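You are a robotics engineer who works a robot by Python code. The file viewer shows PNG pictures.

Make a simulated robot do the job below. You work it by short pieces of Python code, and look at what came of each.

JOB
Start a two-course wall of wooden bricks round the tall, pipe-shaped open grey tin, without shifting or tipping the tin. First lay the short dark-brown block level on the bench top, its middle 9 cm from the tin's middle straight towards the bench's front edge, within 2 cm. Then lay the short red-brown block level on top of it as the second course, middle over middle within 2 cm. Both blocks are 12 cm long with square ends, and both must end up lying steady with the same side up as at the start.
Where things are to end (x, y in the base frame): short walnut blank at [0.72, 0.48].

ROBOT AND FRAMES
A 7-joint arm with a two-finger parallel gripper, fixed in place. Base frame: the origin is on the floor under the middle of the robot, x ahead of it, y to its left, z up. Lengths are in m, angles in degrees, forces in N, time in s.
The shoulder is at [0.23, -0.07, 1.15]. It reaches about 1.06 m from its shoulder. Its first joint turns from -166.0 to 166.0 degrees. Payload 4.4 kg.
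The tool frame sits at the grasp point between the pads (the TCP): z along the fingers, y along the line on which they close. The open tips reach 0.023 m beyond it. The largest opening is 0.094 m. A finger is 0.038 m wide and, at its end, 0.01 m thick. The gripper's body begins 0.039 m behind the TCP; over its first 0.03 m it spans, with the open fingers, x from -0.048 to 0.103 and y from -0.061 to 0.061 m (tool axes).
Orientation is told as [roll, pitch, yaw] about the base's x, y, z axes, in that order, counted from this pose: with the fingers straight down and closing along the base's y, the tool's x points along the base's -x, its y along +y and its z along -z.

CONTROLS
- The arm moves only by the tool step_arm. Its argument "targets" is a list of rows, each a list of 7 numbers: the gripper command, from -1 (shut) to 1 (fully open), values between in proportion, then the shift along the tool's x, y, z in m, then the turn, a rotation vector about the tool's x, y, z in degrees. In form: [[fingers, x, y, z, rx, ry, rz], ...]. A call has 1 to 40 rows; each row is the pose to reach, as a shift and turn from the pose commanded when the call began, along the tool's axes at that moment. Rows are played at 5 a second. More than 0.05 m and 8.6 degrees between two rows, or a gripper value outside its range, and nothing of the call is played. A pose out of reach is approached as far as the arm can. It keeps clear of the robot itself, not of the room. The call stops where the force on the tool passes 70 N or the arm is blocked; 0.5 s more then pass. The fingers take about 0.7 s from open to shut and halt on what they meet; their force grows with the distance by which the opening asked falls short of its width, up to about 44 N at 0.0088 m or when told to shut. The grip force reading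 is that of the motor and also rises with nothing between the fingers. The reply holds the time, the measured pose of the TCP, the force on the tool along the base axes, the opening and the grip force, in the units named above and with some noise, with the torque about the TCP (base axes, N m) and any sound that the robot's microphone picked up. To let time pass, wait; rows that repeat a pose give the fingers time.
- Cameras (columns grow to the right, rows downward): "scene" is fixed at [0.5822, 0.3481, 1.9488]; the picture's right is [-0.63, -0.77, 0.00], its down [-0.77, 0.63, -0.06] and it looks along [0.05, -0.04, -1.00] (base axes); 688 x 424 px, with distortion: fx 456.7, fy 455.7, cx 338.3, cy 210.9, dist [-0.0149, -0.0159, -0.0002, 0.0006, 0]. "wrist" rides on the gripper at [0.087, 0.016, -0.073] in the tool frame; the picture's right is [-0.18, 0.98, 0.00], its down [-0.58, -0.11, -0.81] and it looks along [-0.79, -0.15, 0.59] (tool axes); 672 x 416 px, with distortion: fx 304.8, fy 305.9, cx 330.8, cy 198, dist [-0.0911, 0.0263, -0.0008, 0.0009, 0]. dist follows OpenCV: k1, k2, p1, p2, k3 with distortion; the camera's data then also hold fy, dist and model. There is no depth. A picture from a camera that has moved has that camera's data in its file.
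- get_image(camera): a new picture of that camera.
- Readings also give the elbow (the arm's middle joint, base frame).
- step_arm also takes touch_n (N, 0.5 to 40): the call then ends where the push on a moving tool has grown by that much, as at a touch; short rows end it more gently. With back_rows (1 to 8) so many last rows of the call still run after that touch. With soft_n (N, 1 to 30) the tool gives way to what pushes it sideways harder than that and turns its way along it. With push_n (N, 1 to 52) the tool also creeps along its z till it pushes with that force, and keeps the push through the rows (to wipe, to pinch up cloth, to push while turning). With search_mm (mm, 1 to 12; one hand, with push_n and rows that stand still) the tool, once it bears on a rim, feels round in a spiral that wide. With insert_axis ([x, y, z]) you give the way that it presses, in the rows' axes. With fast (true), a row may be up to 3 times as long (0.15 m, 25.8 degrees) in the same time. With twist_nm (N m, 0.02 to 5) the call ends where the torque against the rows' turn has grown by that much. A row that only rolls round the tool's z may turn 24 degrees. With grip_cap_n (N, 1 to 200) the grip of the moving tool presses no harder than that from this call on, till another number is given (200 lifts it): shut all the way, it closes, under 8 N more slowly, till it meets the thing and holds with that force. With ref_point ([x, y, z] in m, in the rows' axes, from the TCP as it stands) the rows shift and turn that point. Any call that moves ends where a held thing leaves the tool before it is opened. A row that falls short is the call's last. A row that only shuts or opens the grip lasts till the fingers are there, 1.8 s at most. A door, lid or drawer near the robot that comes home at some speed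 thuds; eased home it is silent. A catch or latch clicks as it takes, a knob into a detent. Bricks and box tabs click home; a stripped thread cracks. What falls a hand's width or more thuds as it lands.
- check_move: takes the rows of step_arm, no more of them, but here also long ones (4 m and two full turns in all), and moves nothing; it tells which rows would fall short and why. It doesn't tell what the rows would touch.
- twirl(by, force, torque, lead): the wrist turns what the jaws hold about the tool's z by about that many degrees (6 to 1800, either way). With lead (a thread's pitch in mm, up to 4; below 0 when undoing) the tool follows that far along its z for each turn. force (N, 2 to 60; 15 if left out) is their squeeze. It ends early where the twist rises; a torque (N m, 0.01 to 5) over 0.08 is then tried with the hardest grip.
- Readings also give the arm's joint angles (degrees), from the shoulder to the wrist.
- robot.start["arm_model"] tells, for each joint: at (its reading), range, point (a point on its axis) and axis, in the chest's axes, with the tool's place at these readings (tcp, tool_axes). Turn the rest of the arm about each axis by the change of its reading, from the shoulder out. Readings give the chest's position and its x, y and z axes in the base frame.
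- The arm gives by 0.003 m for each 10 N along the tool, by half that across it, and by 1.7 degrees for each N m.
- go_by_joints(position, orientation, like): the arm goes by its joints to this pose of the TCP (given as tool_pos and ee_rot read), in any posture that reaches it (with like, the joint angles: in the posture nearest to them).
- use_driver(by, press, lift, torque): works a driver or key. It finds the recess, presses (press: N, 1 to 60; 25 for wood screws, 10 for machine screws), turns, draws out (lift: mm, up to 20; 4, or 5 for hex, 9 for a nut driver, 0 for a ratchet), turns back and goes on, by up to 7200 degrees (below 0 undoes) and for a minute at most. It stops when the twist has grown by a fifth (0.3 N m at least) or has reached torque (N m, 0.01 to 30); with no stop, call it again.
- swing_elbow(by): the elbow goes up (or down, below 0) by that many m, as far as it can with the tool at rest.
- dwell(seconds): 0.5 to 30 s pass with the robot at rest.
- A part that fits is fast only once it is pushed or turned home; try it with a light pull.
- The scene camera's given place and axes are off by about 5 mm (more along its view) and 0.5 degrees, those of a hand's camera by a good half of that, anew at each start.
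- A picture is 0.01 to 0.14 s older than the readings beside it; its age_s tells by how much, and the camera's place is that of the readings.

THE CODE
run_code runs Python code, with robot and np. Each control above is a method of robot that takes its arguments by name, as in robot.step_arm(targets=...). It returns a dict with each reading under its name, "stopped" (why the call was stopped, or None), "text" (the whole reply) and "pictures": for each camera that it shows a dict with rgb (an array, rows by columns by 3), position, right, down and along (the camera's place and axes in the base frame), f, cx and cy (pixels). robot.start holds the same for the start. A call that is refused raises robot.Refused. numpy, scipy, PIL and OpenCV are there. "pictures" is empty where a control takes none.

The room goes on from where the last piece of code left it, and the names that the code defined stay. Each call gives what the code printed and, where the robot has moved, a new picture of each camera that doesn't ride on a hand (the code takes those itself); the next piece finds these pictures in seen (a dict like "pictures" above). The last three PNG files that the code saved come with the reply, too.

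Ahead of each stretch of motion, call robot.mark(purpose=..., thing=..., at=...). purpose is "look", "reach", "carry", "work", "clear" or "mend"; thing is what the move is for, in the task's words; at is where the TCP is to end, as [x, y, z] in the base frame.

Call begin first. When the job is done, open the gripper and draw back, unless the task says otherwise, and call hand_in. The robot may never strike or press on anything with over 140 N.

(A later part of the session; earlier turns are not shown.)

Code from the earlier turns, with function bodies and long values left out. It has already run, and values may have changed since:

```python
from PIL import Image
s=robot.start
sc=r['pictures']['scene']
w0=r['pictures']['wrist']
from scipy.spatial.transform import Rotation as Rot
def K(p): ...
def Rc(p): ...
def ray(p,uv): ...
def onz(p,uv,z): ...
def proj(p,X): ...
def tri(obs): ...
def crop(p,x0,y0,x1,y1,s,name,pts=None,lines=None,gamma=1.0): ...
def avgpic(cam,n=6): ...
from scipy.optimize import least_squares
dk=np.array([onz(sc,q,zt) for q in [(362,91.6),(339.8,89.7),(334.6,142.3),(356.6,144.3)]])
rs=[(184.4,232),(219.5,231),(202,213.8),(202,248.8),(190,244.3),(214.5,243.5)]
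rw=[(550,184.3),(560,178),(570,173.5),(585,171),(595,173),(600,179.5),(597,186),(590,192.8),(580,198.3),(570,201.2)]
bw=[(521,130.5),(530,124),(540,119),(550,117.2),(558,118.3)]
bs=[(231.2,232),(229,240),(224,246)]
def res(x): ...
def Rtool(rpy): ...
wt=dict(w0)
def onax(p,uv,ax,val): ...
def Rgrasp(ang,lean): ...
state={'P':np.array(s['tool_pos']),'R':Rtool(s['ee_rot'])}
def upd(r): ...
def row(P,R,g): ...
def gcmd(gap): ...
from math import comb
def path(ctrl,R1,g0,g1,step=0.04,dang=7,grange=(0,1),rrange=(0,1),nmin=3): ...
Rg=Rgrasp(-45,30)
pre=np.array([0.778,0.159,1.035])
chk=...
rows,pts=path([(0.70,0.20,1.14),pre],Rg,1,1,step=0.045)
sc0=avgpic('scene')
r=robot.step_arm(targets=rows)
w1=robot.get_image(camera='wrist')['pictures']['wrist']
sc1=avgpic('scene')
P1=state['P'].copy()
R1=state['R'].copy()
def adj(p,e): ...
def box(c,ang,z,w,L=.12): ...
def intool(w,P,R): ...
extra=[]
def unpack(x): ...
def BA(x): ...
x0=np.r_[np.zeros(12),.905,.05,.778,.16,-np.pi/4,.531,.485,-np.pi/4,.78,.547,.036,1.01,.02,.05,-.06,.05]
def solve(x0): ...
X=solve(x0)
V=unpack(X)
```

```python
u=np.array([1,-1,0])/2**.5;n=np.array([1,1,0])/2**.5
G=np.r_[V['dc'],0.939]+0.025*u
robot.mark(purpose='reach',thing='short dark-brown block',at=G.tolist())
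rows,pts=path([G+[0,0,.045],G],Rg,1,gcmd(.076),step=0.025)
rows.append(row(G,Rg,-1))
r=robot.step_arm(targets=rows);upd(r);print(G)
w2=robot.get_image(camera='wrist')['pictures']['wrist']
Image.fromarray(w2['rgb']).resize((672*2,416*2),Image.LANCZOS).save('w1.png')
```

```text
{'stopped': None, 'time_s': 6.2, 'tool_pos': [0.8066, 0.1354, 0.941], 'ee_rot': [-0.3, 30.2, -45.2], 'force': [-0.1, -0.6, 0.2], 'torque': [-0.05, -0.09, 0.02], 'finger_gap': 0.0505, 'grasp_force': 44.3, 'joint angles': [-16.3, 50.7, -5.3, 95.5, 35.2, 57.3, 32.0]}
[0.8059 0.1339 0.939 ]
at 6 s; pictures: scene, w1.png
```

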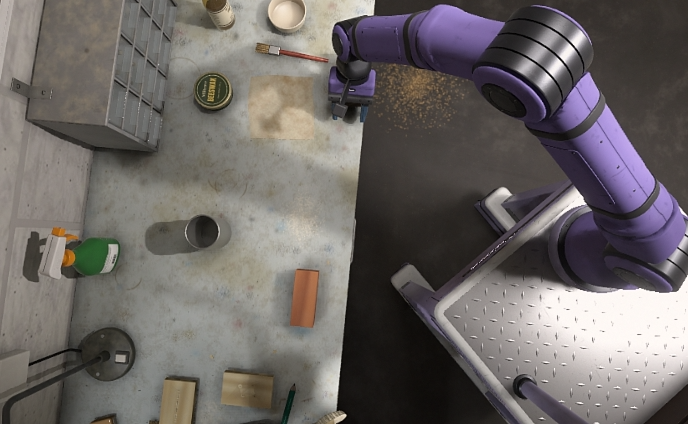

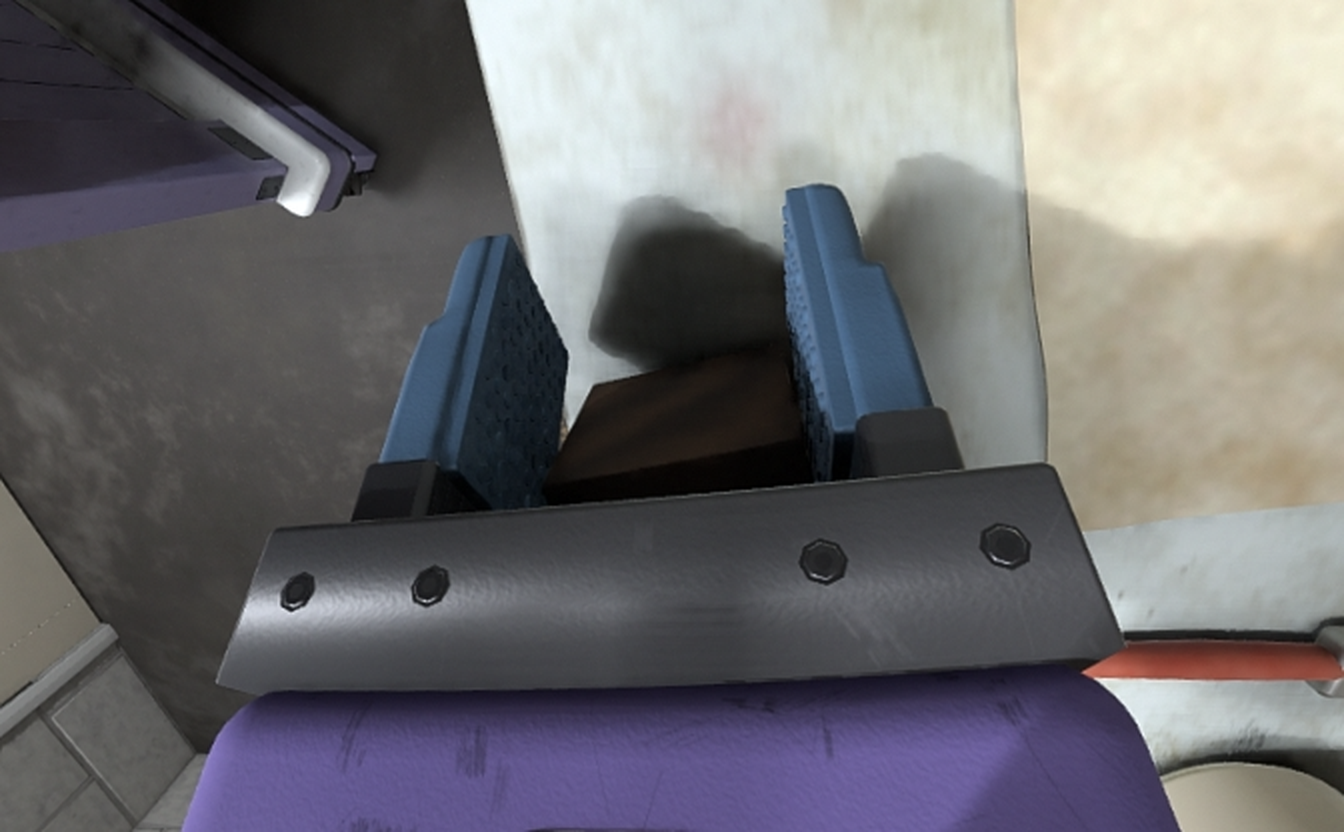

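```python
print(r['text'])
sc2=avgpic('scene'); w2=avgpic('wrist')
crop(sc2,300,10,400,160,7,'a.png',gamma=.6)
crop(w2,220,100,460,280,5,'b.png',gamma=.45)
rr=robot.get_image(camera='wrist');print(rr['text'])
```

```text
time_s: 6.2
tool_pos: [0.8066, 0.1354, 0.941]
ee_rot: [-0.3, 30.2, -45.2]
force: [-0.1, -0.6, 0.2]
torque: [-0.05, -0.09, 0.02]
finger_gap: 0.0505
grasp_force: 44.3
joint angles: [-16.3, 50.7, -5.3, 95.5, 35.2, 57.3, 32.0]
elbow: [0.6041, 0.0367, 1.4123]
joints allow a turn about the tool's z of: [160.0, -280.0]
chest position: [0.2326, 0.0006, 1.1508]
chest axes: [[1.0, 0.0, -0.0016], [0.0, 1.0, -0.0001], [0.0016, 0.0001, 1.0]]
taken
at 6 s; pictures: a.png, b.png
```

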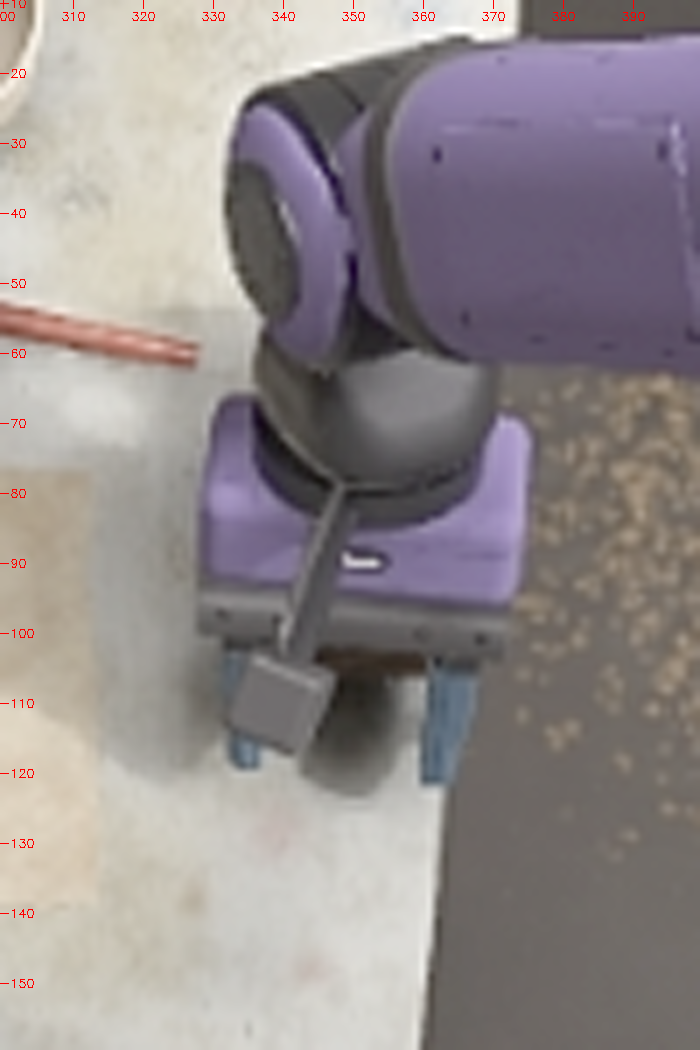

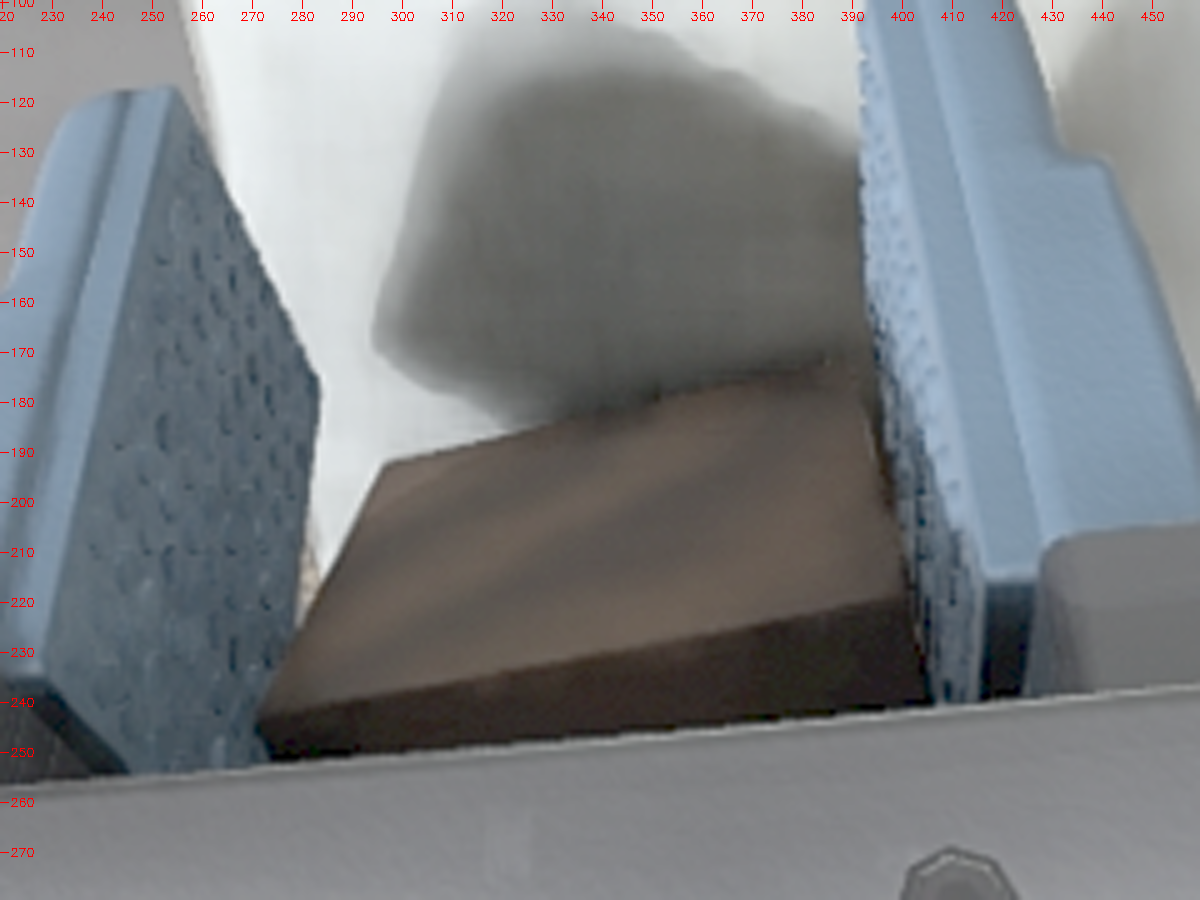

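```python
W2=adj(w2,V['ew']);S=adj(sc,V['es']);W1=adj(w1,V['ew'])
obs=np.array([(296.5,192.3),(389,169),(271.5,243),(401,218)])
for q,z in zip(obs,[.899,.899,.9485,.9485]):
    p=onz(W2,q,z);print(p,'s',p@u,'n',p@n)
print('old centre s,n',V['dc']@u[:2],V['dc']@n[:2],'TCP',state['P']@u,state['P']@n)
def f3(x):
    T=box(x[:2],x[2],x[3]+.0495,.0495);B=box(x[:2],x[2],x[3],.0495)
    return (proj(W2,[B[3],B[2],T[3],T[2]])-obs).ravel()
f=least_squares(f3,[.86,.08,-.785,.899]);print(f.x,np.degrees(f.x[2]),f.fun,'s,n',f.x[:2]@u[:2],f.x[:2]@n[:2])
print('edge n', [onz(W2,q,.899)@n for q in [(233,0),(256,110)]],[ (onz(S,q,.899)@n,onz(S,q,.899)@u) for q in [(373.7,12),(360,150)]])
T=box(f.x[:2],f.x[2],.9485,.0495);pp=proj(S,T)
crop(sc2,290,10,400,160,7,'a.png',gamma=1.3,lines=[(pp[i],pp[i-1]) for i in range(4)])
d=(sc2['rgb'].astype(float).mean(2)/(sc0['rgb'].astype(float).mean(2)+1));q=dict(sc2);q['rgb']=np.repeat(np.clip((d-.4)*350,0,255).astype(np.uint8)[...,None],3,2)
crop(q,270,0,400,160,6,'b.png');Image.fromarray(q['rgb']).resize((1376,848)).save('c.png')
```

```text
[0.8003 0.1062 0.899 ] s 0.4908256573349427 n 0.6410282571136867
[0.8304 0.1456 0.899 ] s 0.48417940045782215 n 0.6901362130718021
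[0.8006 0.1064 0.9485] s 0.4909236965568853 n 0.6413442981004984
[0.8316 0.145  0.9485] s 0.4855441856240639 n 0.6905792989157391
old centre s,n 0.450180156383141 0.6644924526503843 TCP 0.4746100715324107 0.6660945878777277
[ 0.8629  0.0889 -0.6667  0.8995] -38.201549134394966 [ 0.2754  0.0301  0.885   1.4304 -0.5895  0.1497 -0.2749 -1.1604] s,n 0.5473017048717922 0.6730057510265134
edge n [np.float64(0.6314500582498933), np.float64(0.6300674074149728)] [(np.float64(0.6291015489179163), np.float64(0.723414240711629)), (np.float64(0.6304434402711351), np.float64(0.38860065828942625))]
at 6 s; pictures: a.png, b.png, c.png
```

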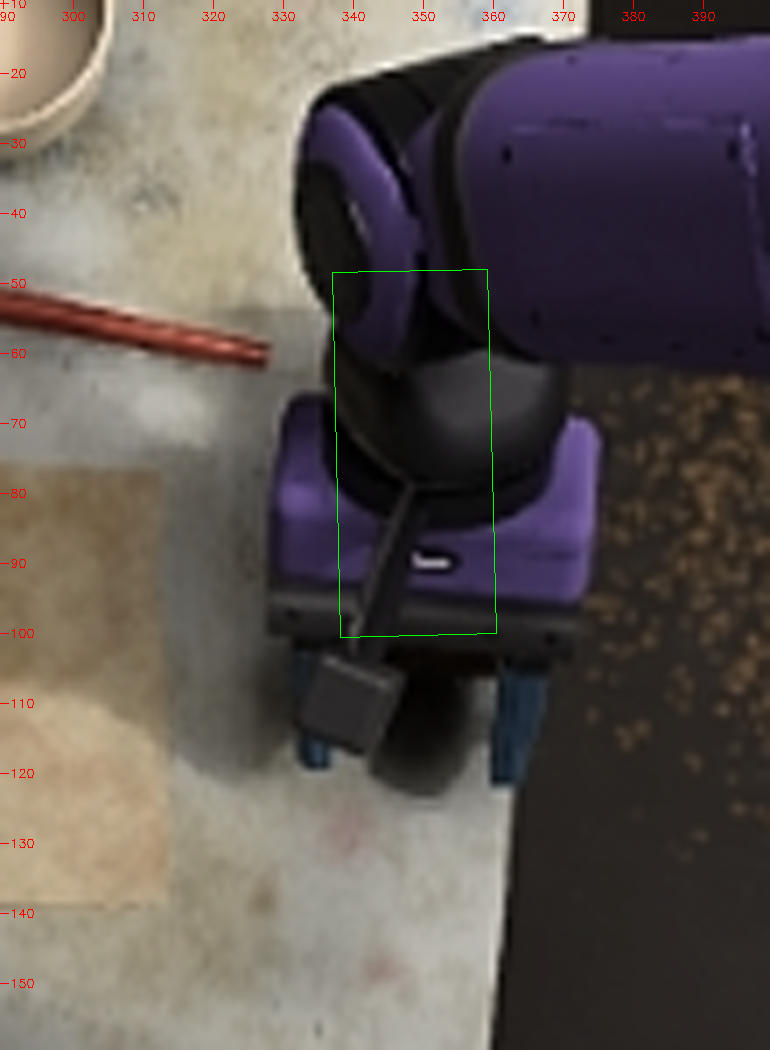

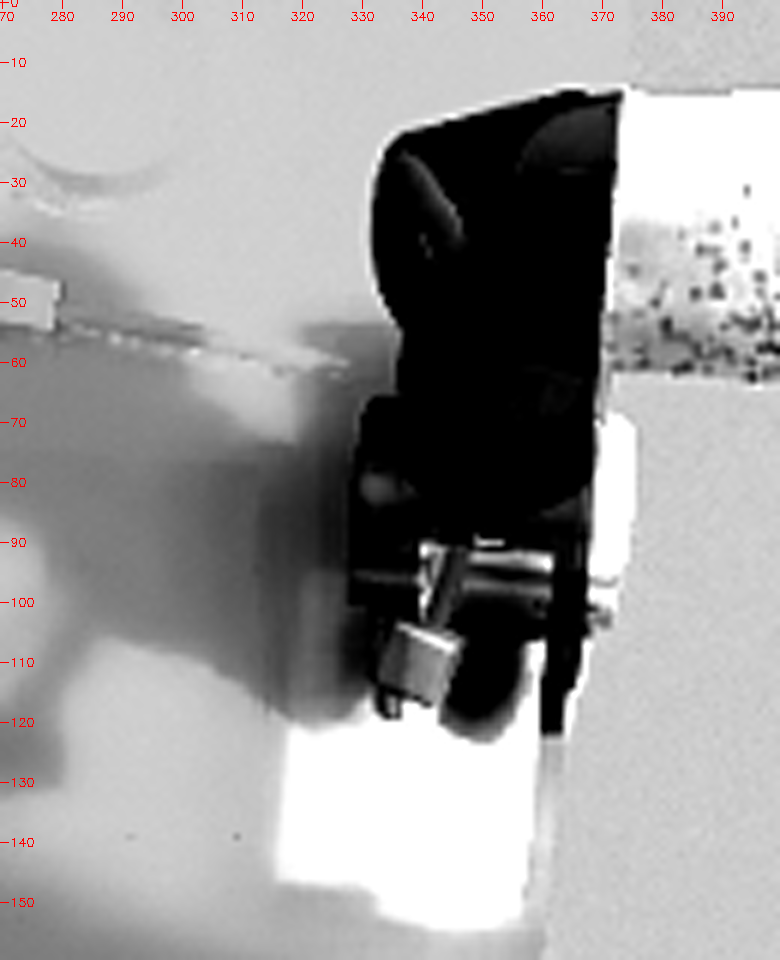

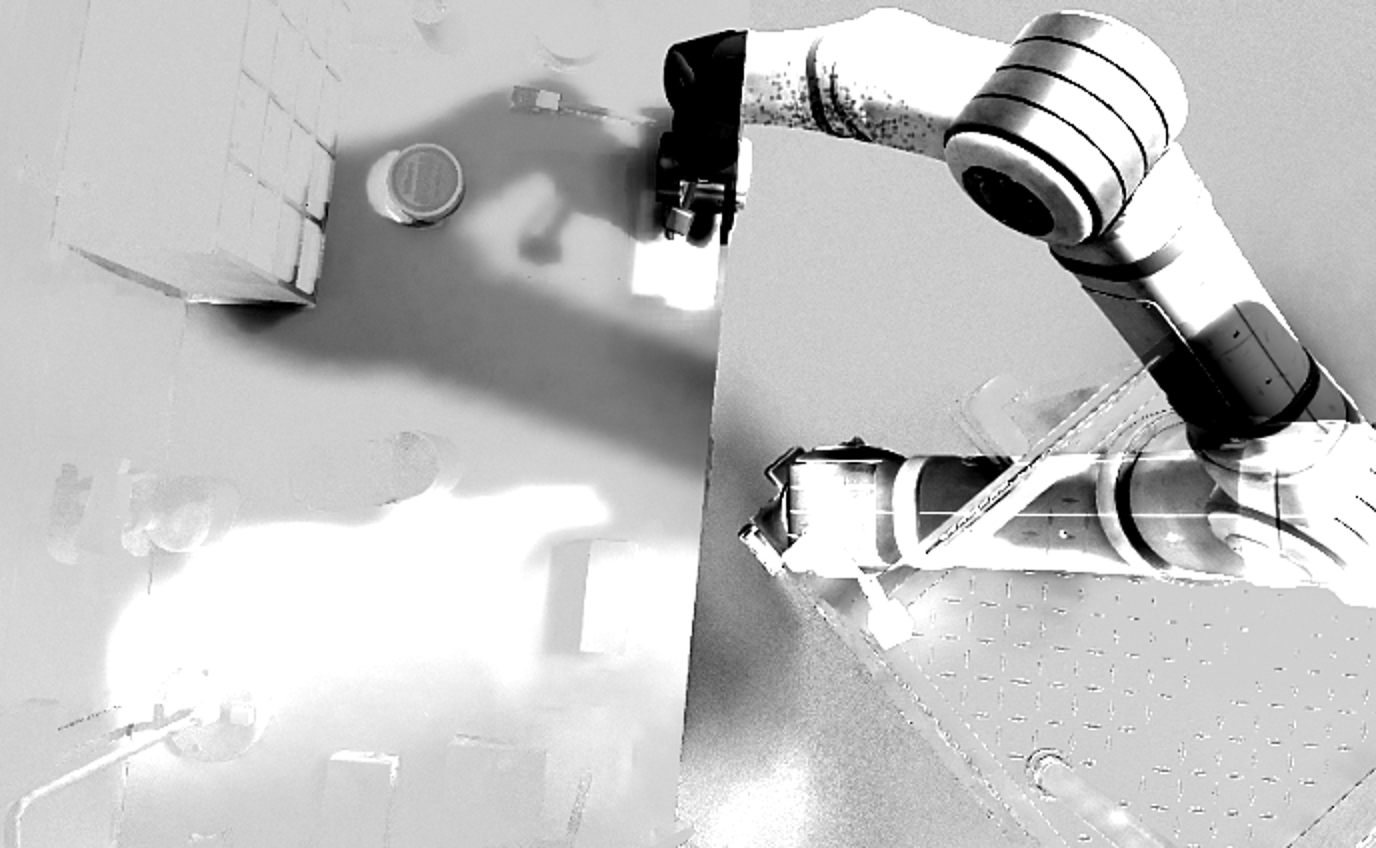

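```python
c2=f.x[:2].copy();a2=float(np.degrees(f.x[2]));u2=np.array([np.cos(f.x[2]),np.sin(f.x[2]),0])
G=np.r_[c2,0.940]+0.025*u2;Rg2=Rgrasp(a2,30)
b=onz(S,(327.5,60),.905);print('brush tip rel',(b-G)@u2,(b-G)@np.array([-u2[1],u2[0],0]))
robot.mark(purpose='mend',thing='short dark-brown block',at=G.tolist())
go=gcmd(.078)
rows,pts=path([(state['P']+G)/2+[0,0,.022],G],Rg2,go,go,step=0.025)
rows=[row(state['P'],state['R'],go)]+rows
r=robot.step_arm(targets=rows);upd(r);print(G)
w3=avgpic('wrist',3);W3=adj(w3,V['ew'])
pp=proj(W3,box(c2,np.radians(a2),.9485,.0495));print(pp)
crop(w3,150,0,520,300,3,'a.png',gamma=.7,lines=[(pp[i],pp[i-1]) for i in range(4)])
```

```text
brush tip rel 0.0267022307536303 0.04750200237133313
{'stopped': None, 'time_s': 8.4, 'tool_pos': [0.8831, 0.072, 0.9364], 'ee_rot': [0.1, 29.8, -38.4], 'force': [0.0, 0.5, 0.1], 'torque': [0.0, 0.0, 0.0], 'finger_gap': 0.0776, 'grasp_force': 0.0, 'joint angles': [-11.2, 57.2, -7.0, 80.5, 28.7, 67.8, 27.7]}
[0.8825 0.0734 0.94  ]
[[ 285.1646  283.8849]
 [ 410.9031  274.1559]
 [ 374.0504 -142.5374]
 [ 183.7483  -86.4186]]
at 8 s; pictures: scene, a.png
```

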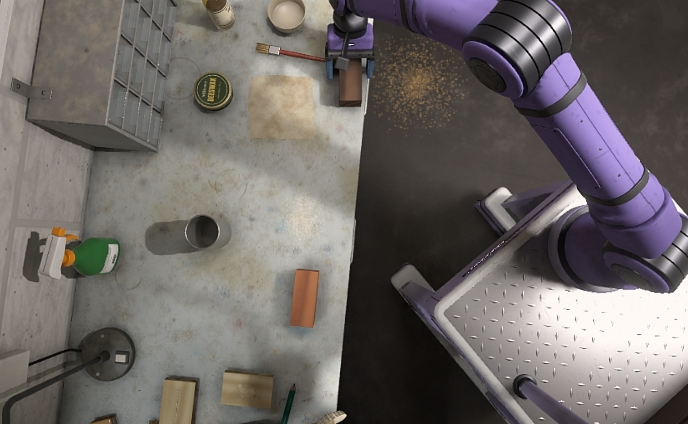

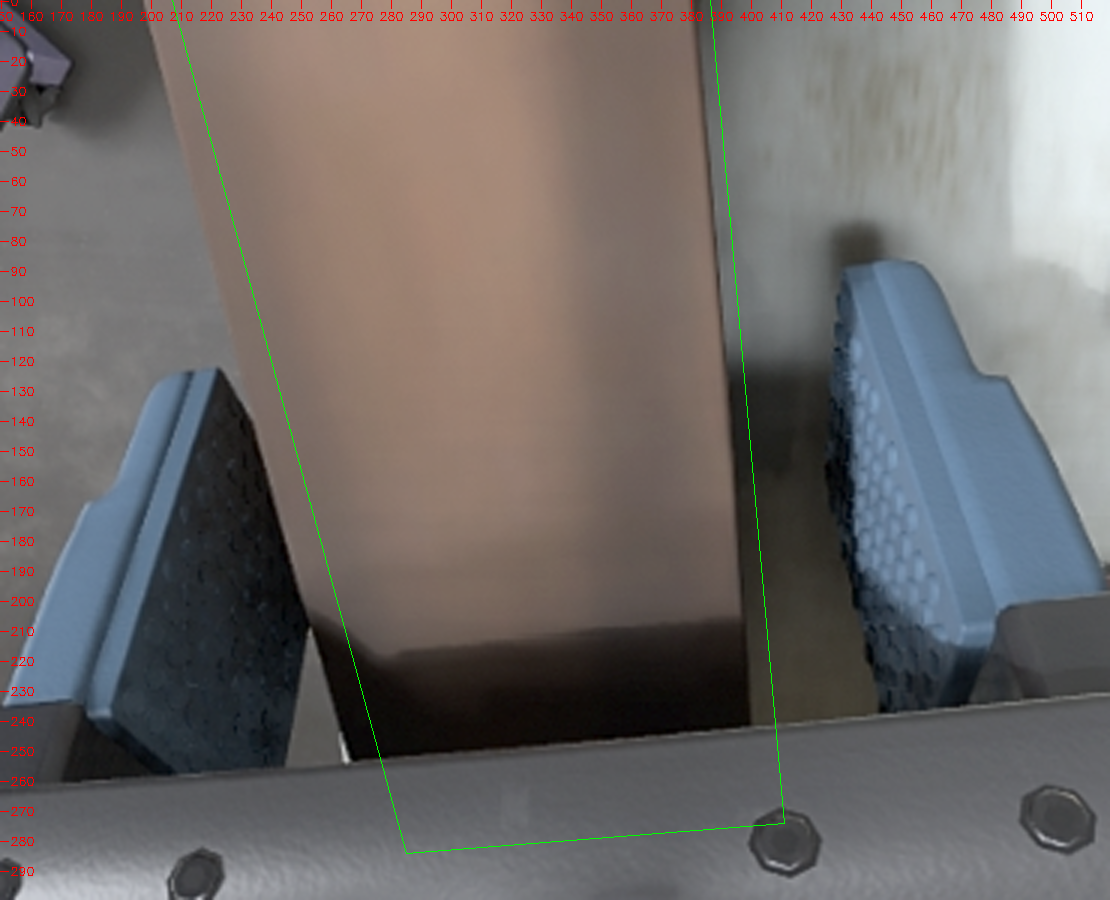

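```python
sc3=avgpic('scene')
L=[onz(W3,q,.9485) for q in [(197.5,0),(266,252)]];Rr=[onz(W3,q,.9485) for q in [(381,0),(399.5,240)]]
n2=np.array([-u2[1],u2[0],0])
for e in (L,Rr):
    d=e[1]-e[0];print(np.degrees(np.arctan2(d[1],d[0])),[((p-state['P'])@u2,(p-state['P'])@n2) for p in e])
pp=proj(S,box(c2,np.radians(a2),.9485,.0495))
crop(sc3,245,20,390,125,7,'a.png',gamma=.8,pts=pp)
crop(sc0,245,20,390,125,7,'b.png',gamma=.8)
ps=np.array([robot.get_image(camera='wrist')['pictures']['wrist']['position'] for _ in range(5)]);print(ps-state['R']@np.array([.087,.0163,-.0733]))
```

```text
-39.00762294239379 [(np.float64(-0.06657462275537702), np.float64(-0.026633139639056537)), (np.float64(0.017866795589522425), np.float64(-0.027821194104250827))]
-39.28667183042507 [(np.float64(-0.05653406721254639), np.float64(0.023762444277769773)), (np.float64(0.018059920733414118), np.float64(0.022349542505214356))]
[[0.8816 0.0724 0.9375]
 [0.8816 0.0724 0.9375]
 [0.8816 0.0724 0.9375]
 [0.8816 0.0724 0.9375]
 [0.8816 0.0724 0.9375]]
at 8 s; pictures: a.png, b.png
```

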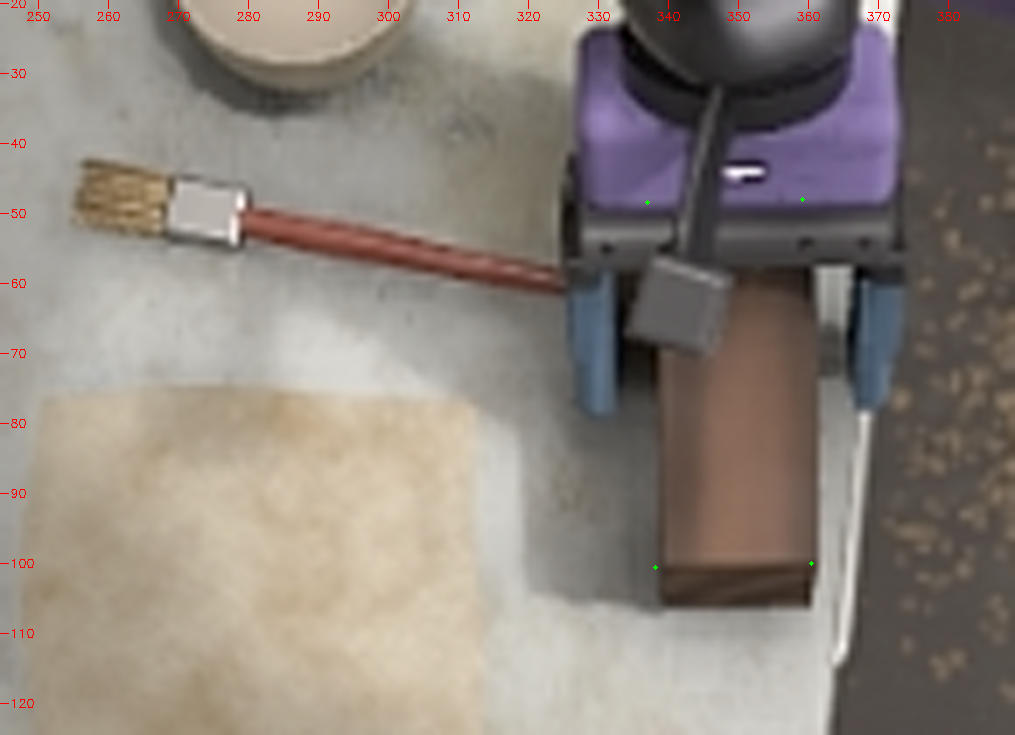

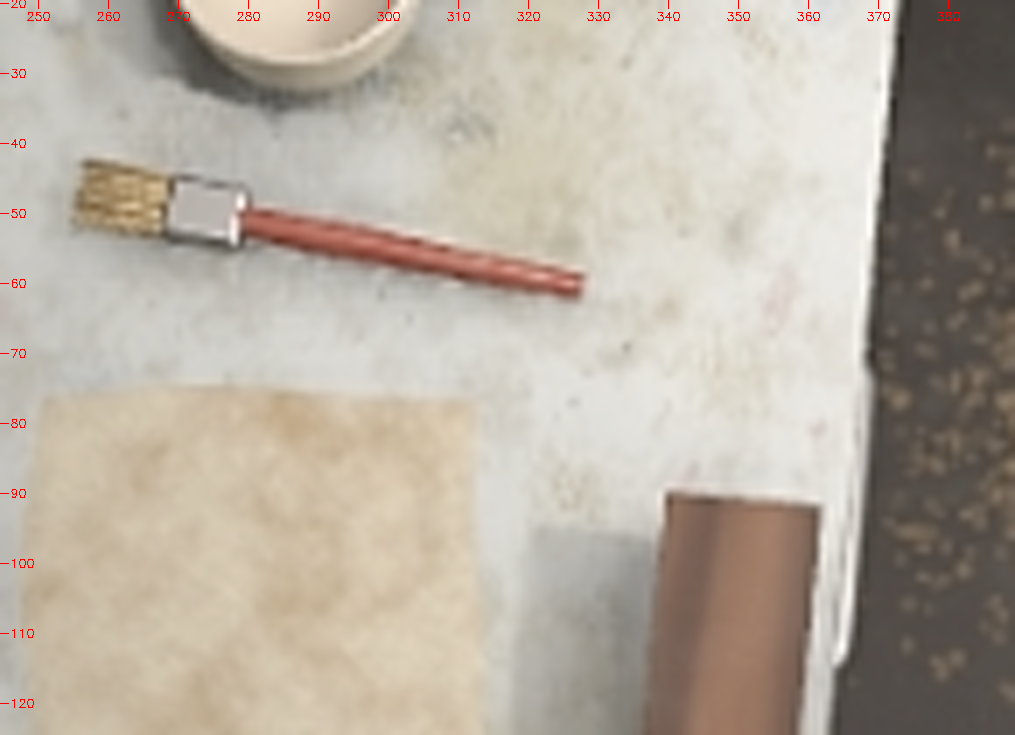

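```python
robot.mark(purpose='mend',thing='short dark-brown block',at=state['P'].tolist())
r=robot.step_arm(targets=[[-1,0,0,0,0,0,0]]);upd(r)
w4=avgpic('wrist',3);sc4=avgpic('scene')
crop(w4,150,0,520,300,3,'a.png',gamma=.7)
crop(sc4,310,20,390,125,9,'b.png',gamma=.8)
```

```text
{'stopped': None, 'time_s': 9.5, 'tool_pos': [0.8835, 0.0724, 0.9364], 'ee_rot': [0.2, 29.8, -38.4], 'force': [-0.3, -0.8, 0.7], 'torque': [-0.09, 0.05, -0.04], 'finger_gap': 0.0496, 'grasp_force': 43.7, 'joint angles': [-11.2, 57.2, -6.9, 80.5, 28.7, 67.7, 27.6]}
at 10 s; pictures: scene, a.png, b.png
```

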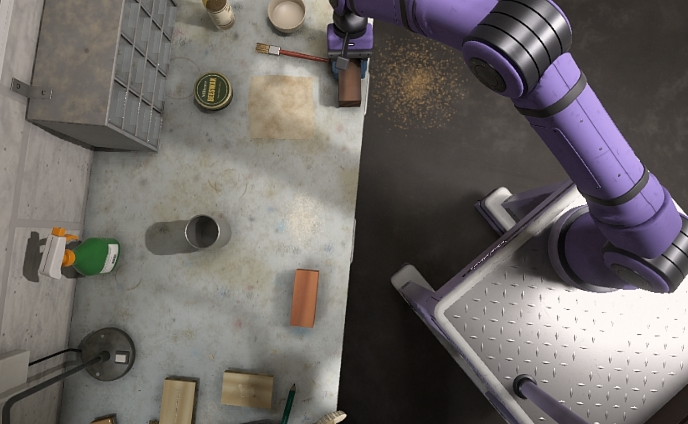

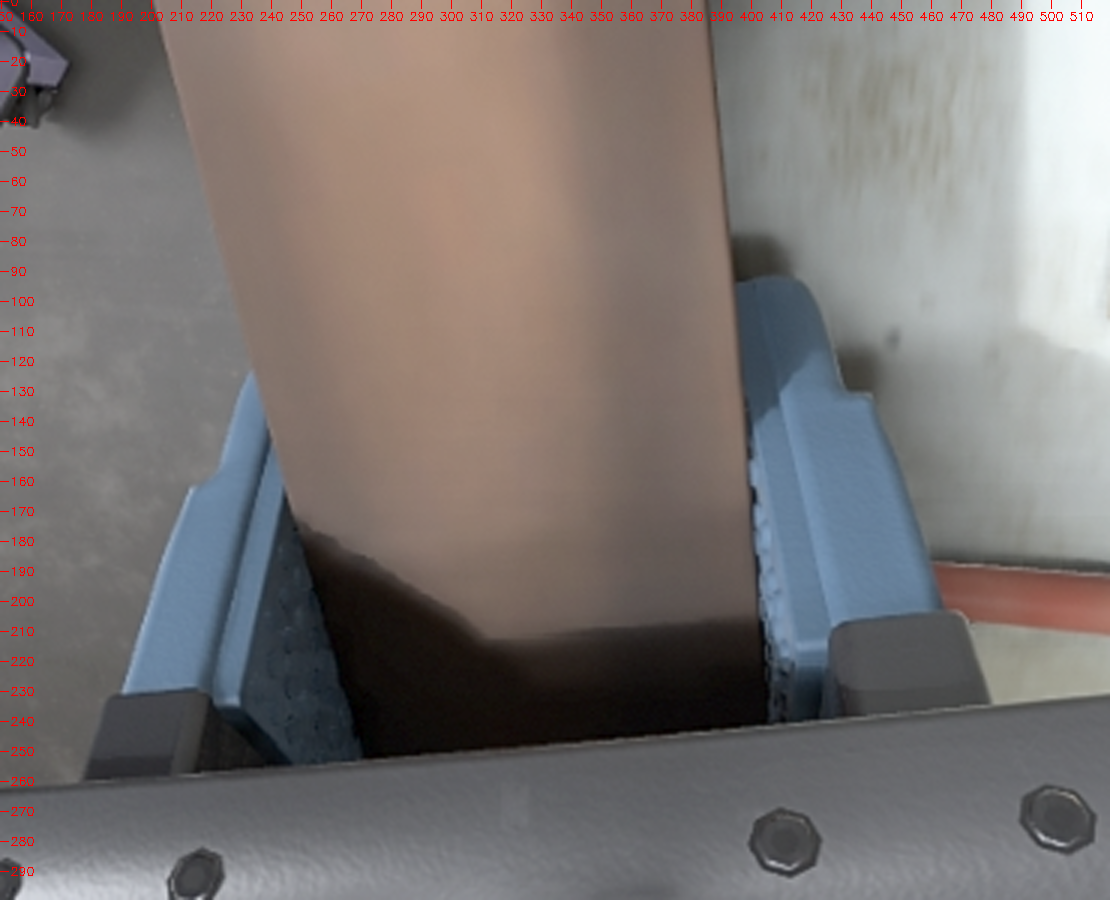

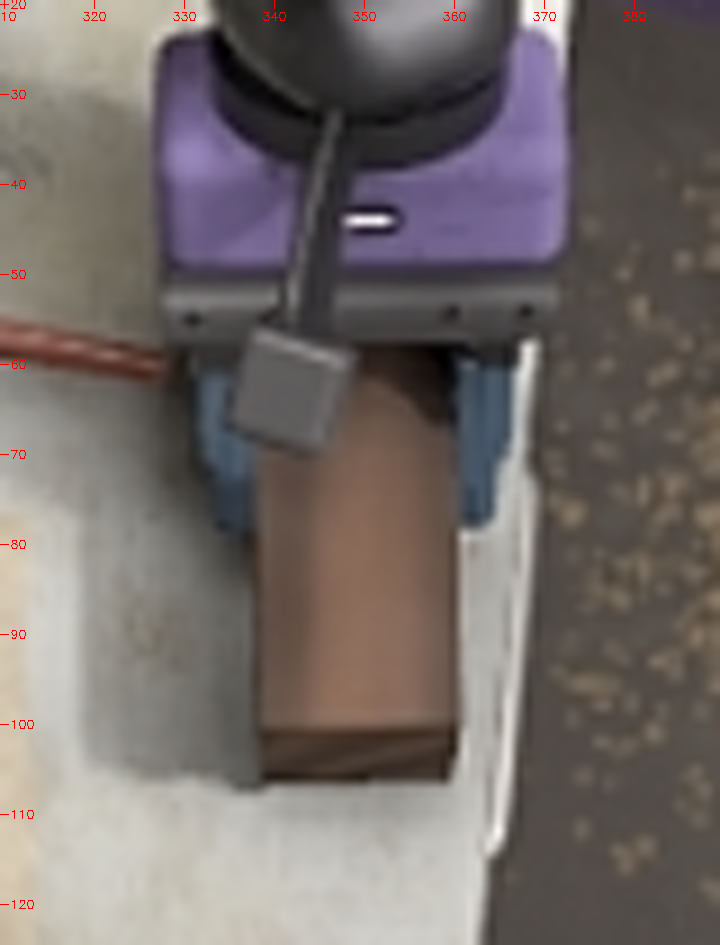

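```python
e=(onz(S,(338.2,100.5),.9485)+onz(S,(360.5,100.1),.9485))/2
off=-((e-state['P'])@u2+.06);print('offset',off)
zg=state['P'][2]
T=np.array([0.719,0.483,0]);Pp=T+off*u+[0,0,zg]
Rp=Rot.from_euler('z',-45+38.4,degrees=True).as_matrix()@state['R']
A=Pp+[0,0,.022]-.014*n+.012*u
robot.mark(purpose='carry',thing='short dark-brown block',at=Pp.tolist())
rows,pts=path([state['P']+[0,0,.085],A+.07*u-.06*n+[0,0,.06],A],Rp,-1,-1,step=0.045)
print(pts)
r=robot.step_arm(targets=rows);upd(r);print(A)
w5=avgpic('wrist',3);sc5=avgpic('scene')
Image.fromarray(w5['rgb']).resize((672*2,416*2),Image.LANCZOS).save('w1.png')
crop(sc5,170,170,300,290,8,'b.png',gamma=.8)
```

```text
offset 0.02638688125654197
[[0.8833 0.0728 0.9419]
 [0.8806 0.0782 0.9562]
 [0.8728 0.0942 0.9721]
 [0.8606 0.1197 0.9848]
 [0.8456 0.1517 0.9938]
 [0.8289 0.188  0.9994]
 [0.8116 0.2268 1.0018]
 [0.7945 0.2667 1.0015]
 [0.7784 0.3061 0.9985]
 [0.7642 0.3435 0.9932]
 [0.7525 0.3772 0.986 ]
 [0.744  0.4058 0.9774]
 [0.7389 0.4276 0.9685]
 [0.7367 0.4413 0.9613]
 [0.7362 0.446  0.9584]]
{'stopped': None, 'time_s': 13.3, 'tool_pos': [0.7346, 0.446, 0.9639], 'ee_rot': [0.1, 29.9, -44.5], 'force': [0.7, 0.1, -1.9], 'torque': [-0.04, -0.02, 0.02], 'finger_gap': 0.0496, 'grasp_force': 43.6, 'joint angles': [-39.4, 54.7, -1.1, 81.1, 38.5, 54.7, 57.7]}
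[0.7362 0.446  0.9584]
at 13 s; pictures: scene, w1.png, b.png
```

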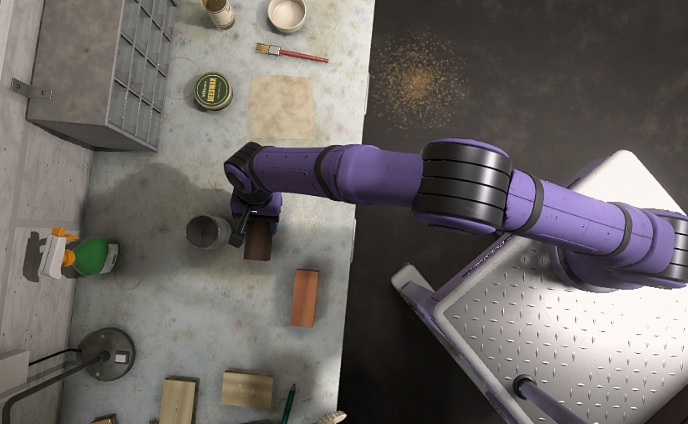

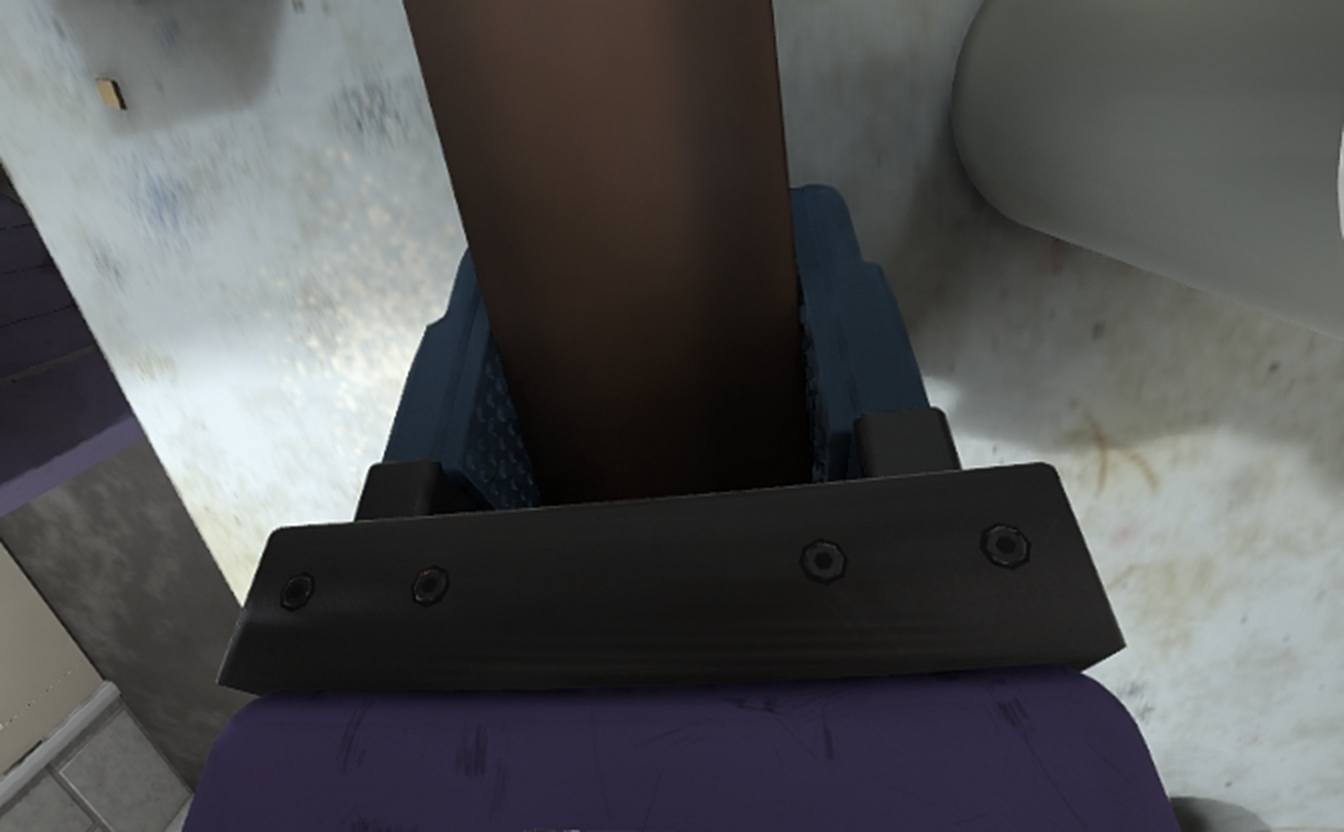

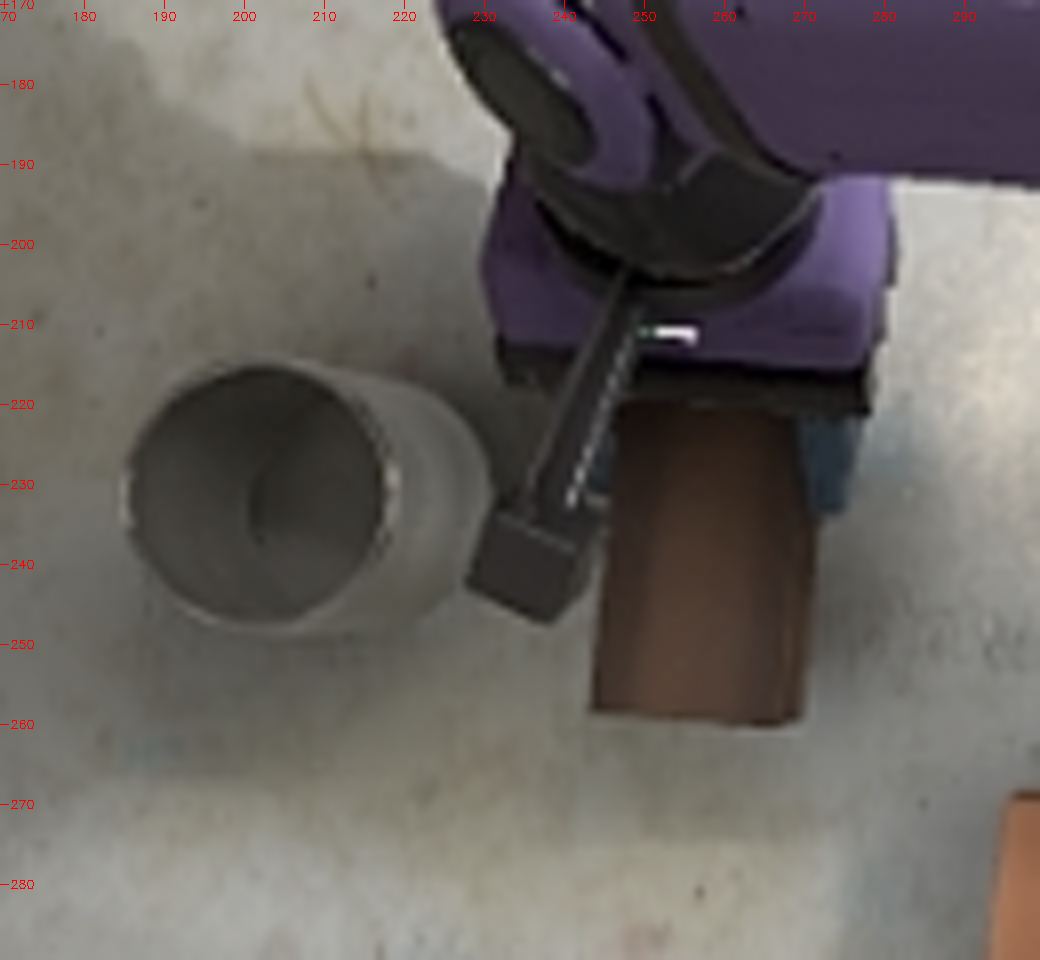

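```python
W5=adj(w5,V['ew'])
foot=np.array([onz(W5,q,.8995) for q in [(492,1),(480,28),(475.5,55),(480,82),(495,102)]])
print([np.linalg.norm(p[:2]-V['tc']) for p in foot])
ff=least_squares(lambda c:np.linalg.norm(foot[:,:2]-c,axis=1)-.036,V['tc']);print(ff.x,ff.fun)
p=onz(W5,(669,90),1.003);print('rim',p,np.linalg.norm(p[:2]-ff.x))
ztop=.9495+state['P'][2]-.9375
e=(onz(S,(243,258.7),ztop)+onz(S,(266.6,260.5),ztop))/2
print('end rel',(e-state['P'])@u,(e-state['P'])@n)
print('ideal',ff.x-.09*n[:2],V['tc']-.09*n[:2])
def grid(lo,hi): return np.stack(np.meshgrid(*[np.linspace(a,b,12) for a,b in zip(lo,hi)]),-1).reshape(-1,3)
def clear(P,R,gap,tc):
    out={}
    for k,(lo,hi) in dict(rail=((-.026,-.05,-.06),(.026,.05,-.039)),body=((-.048,-.05,-.12),(.03,.05,-.06)),fing=((-.02,gap/2,-.053),(.021,gap/2+.015,-.005)),tip=((-.019,gap/2,-.005),(.019,gap/2+.011,.023)),cam=((.07,0,-.09),(.103,.033,-.055))).items():
        q=grid(lo,hi)@R.T+P;dr=np.maximum(np.linalg.norm(q[:,:2]-tc,axis=1)-.0365,0);dz=np.maximum(q[:,2]-1.006,0);out[k]=round(float(np.hypot(dr,dz).min()),4)
    return out
print(clear(Pp,Rp,.062,ff.x))
```

```text
[np.float64(0.0344284746060896), np.float64(0.03425518758910128), np.float64(0.034934152675848706), np.float64(0.03597377926995159), np.float64(0.036139779815182974)]
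[0.7851 0.5487] [ 0.0002 -0.0003 -0.0001  0.0003 -0.0002]
rim [0.7687 0.5195 1.003 ] 0.03342478259351415
end rel -0.08686014377247928 -0.003065935342863518
ideal [0.7215 0.485 ] [0.7197 0.4853]
{'rail': 0.0125, 'body': 0.0162, 'fing': 0.0118, 'tip': 0.0146, 'cam': 0.0276}
at 13 s; pictures: none, as the robot has not moved
```

```python
robot.mark(purpose='carry',thing='short dark-brown block',at=Pp.tolist())
Rp=Rgrasp(-45,29.8)
P=state['P'];d=Pp-P
wp=[]
for fr,z in [(.2,.9615),(.42,.959),(.62,.956),(.8,.9525),(.93,.9485),(1,.9445),(1,.9415),(1,.9395),(1,.938),(1,.9365),(1,.935),(1,.9335),(1,.932)]:
    wp.append(np.r_[(P+fr*d)[:2],z])
r=robot.step_arm(targets=[row(p,Rp,-1) for p in wp],touch_n=3);upd(r);print(Pp)
w6=avgpic('wrist',3);sc6=avgpic('scene')
Image.fromarray(w6['rgb']).resize((672*2,416*2),Image.LANCZOS).save('w1.png')
crop(sc6,170,170,300,290,8,'b.png',gamma=.8)
```

```text
{'stopped': "stopped in row 10: the force on the tool changed by as much as was asked; the commanded pose now lies on the row's line, as far along as the tool got", 'time_s': 15.9, 'tool_pos': [0.7377, 0.4632, 0.9374], 'ee_rot': [0.0, 29.8, -45.1], 'force': [0.8, 1.3, -1.8], 'torque': [-0.03, 0.0, -0.01], 'finger_gap': 0.0496, 'grasp_force': 44.0, 'joint angles': [-40.2, 58.2, -0.9, 77.6, 38.7, 54.0, 58.8]}
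[0.7377 0.4643 0.9364]
at 16 s; pictures: scene, w1.png, b.png
```

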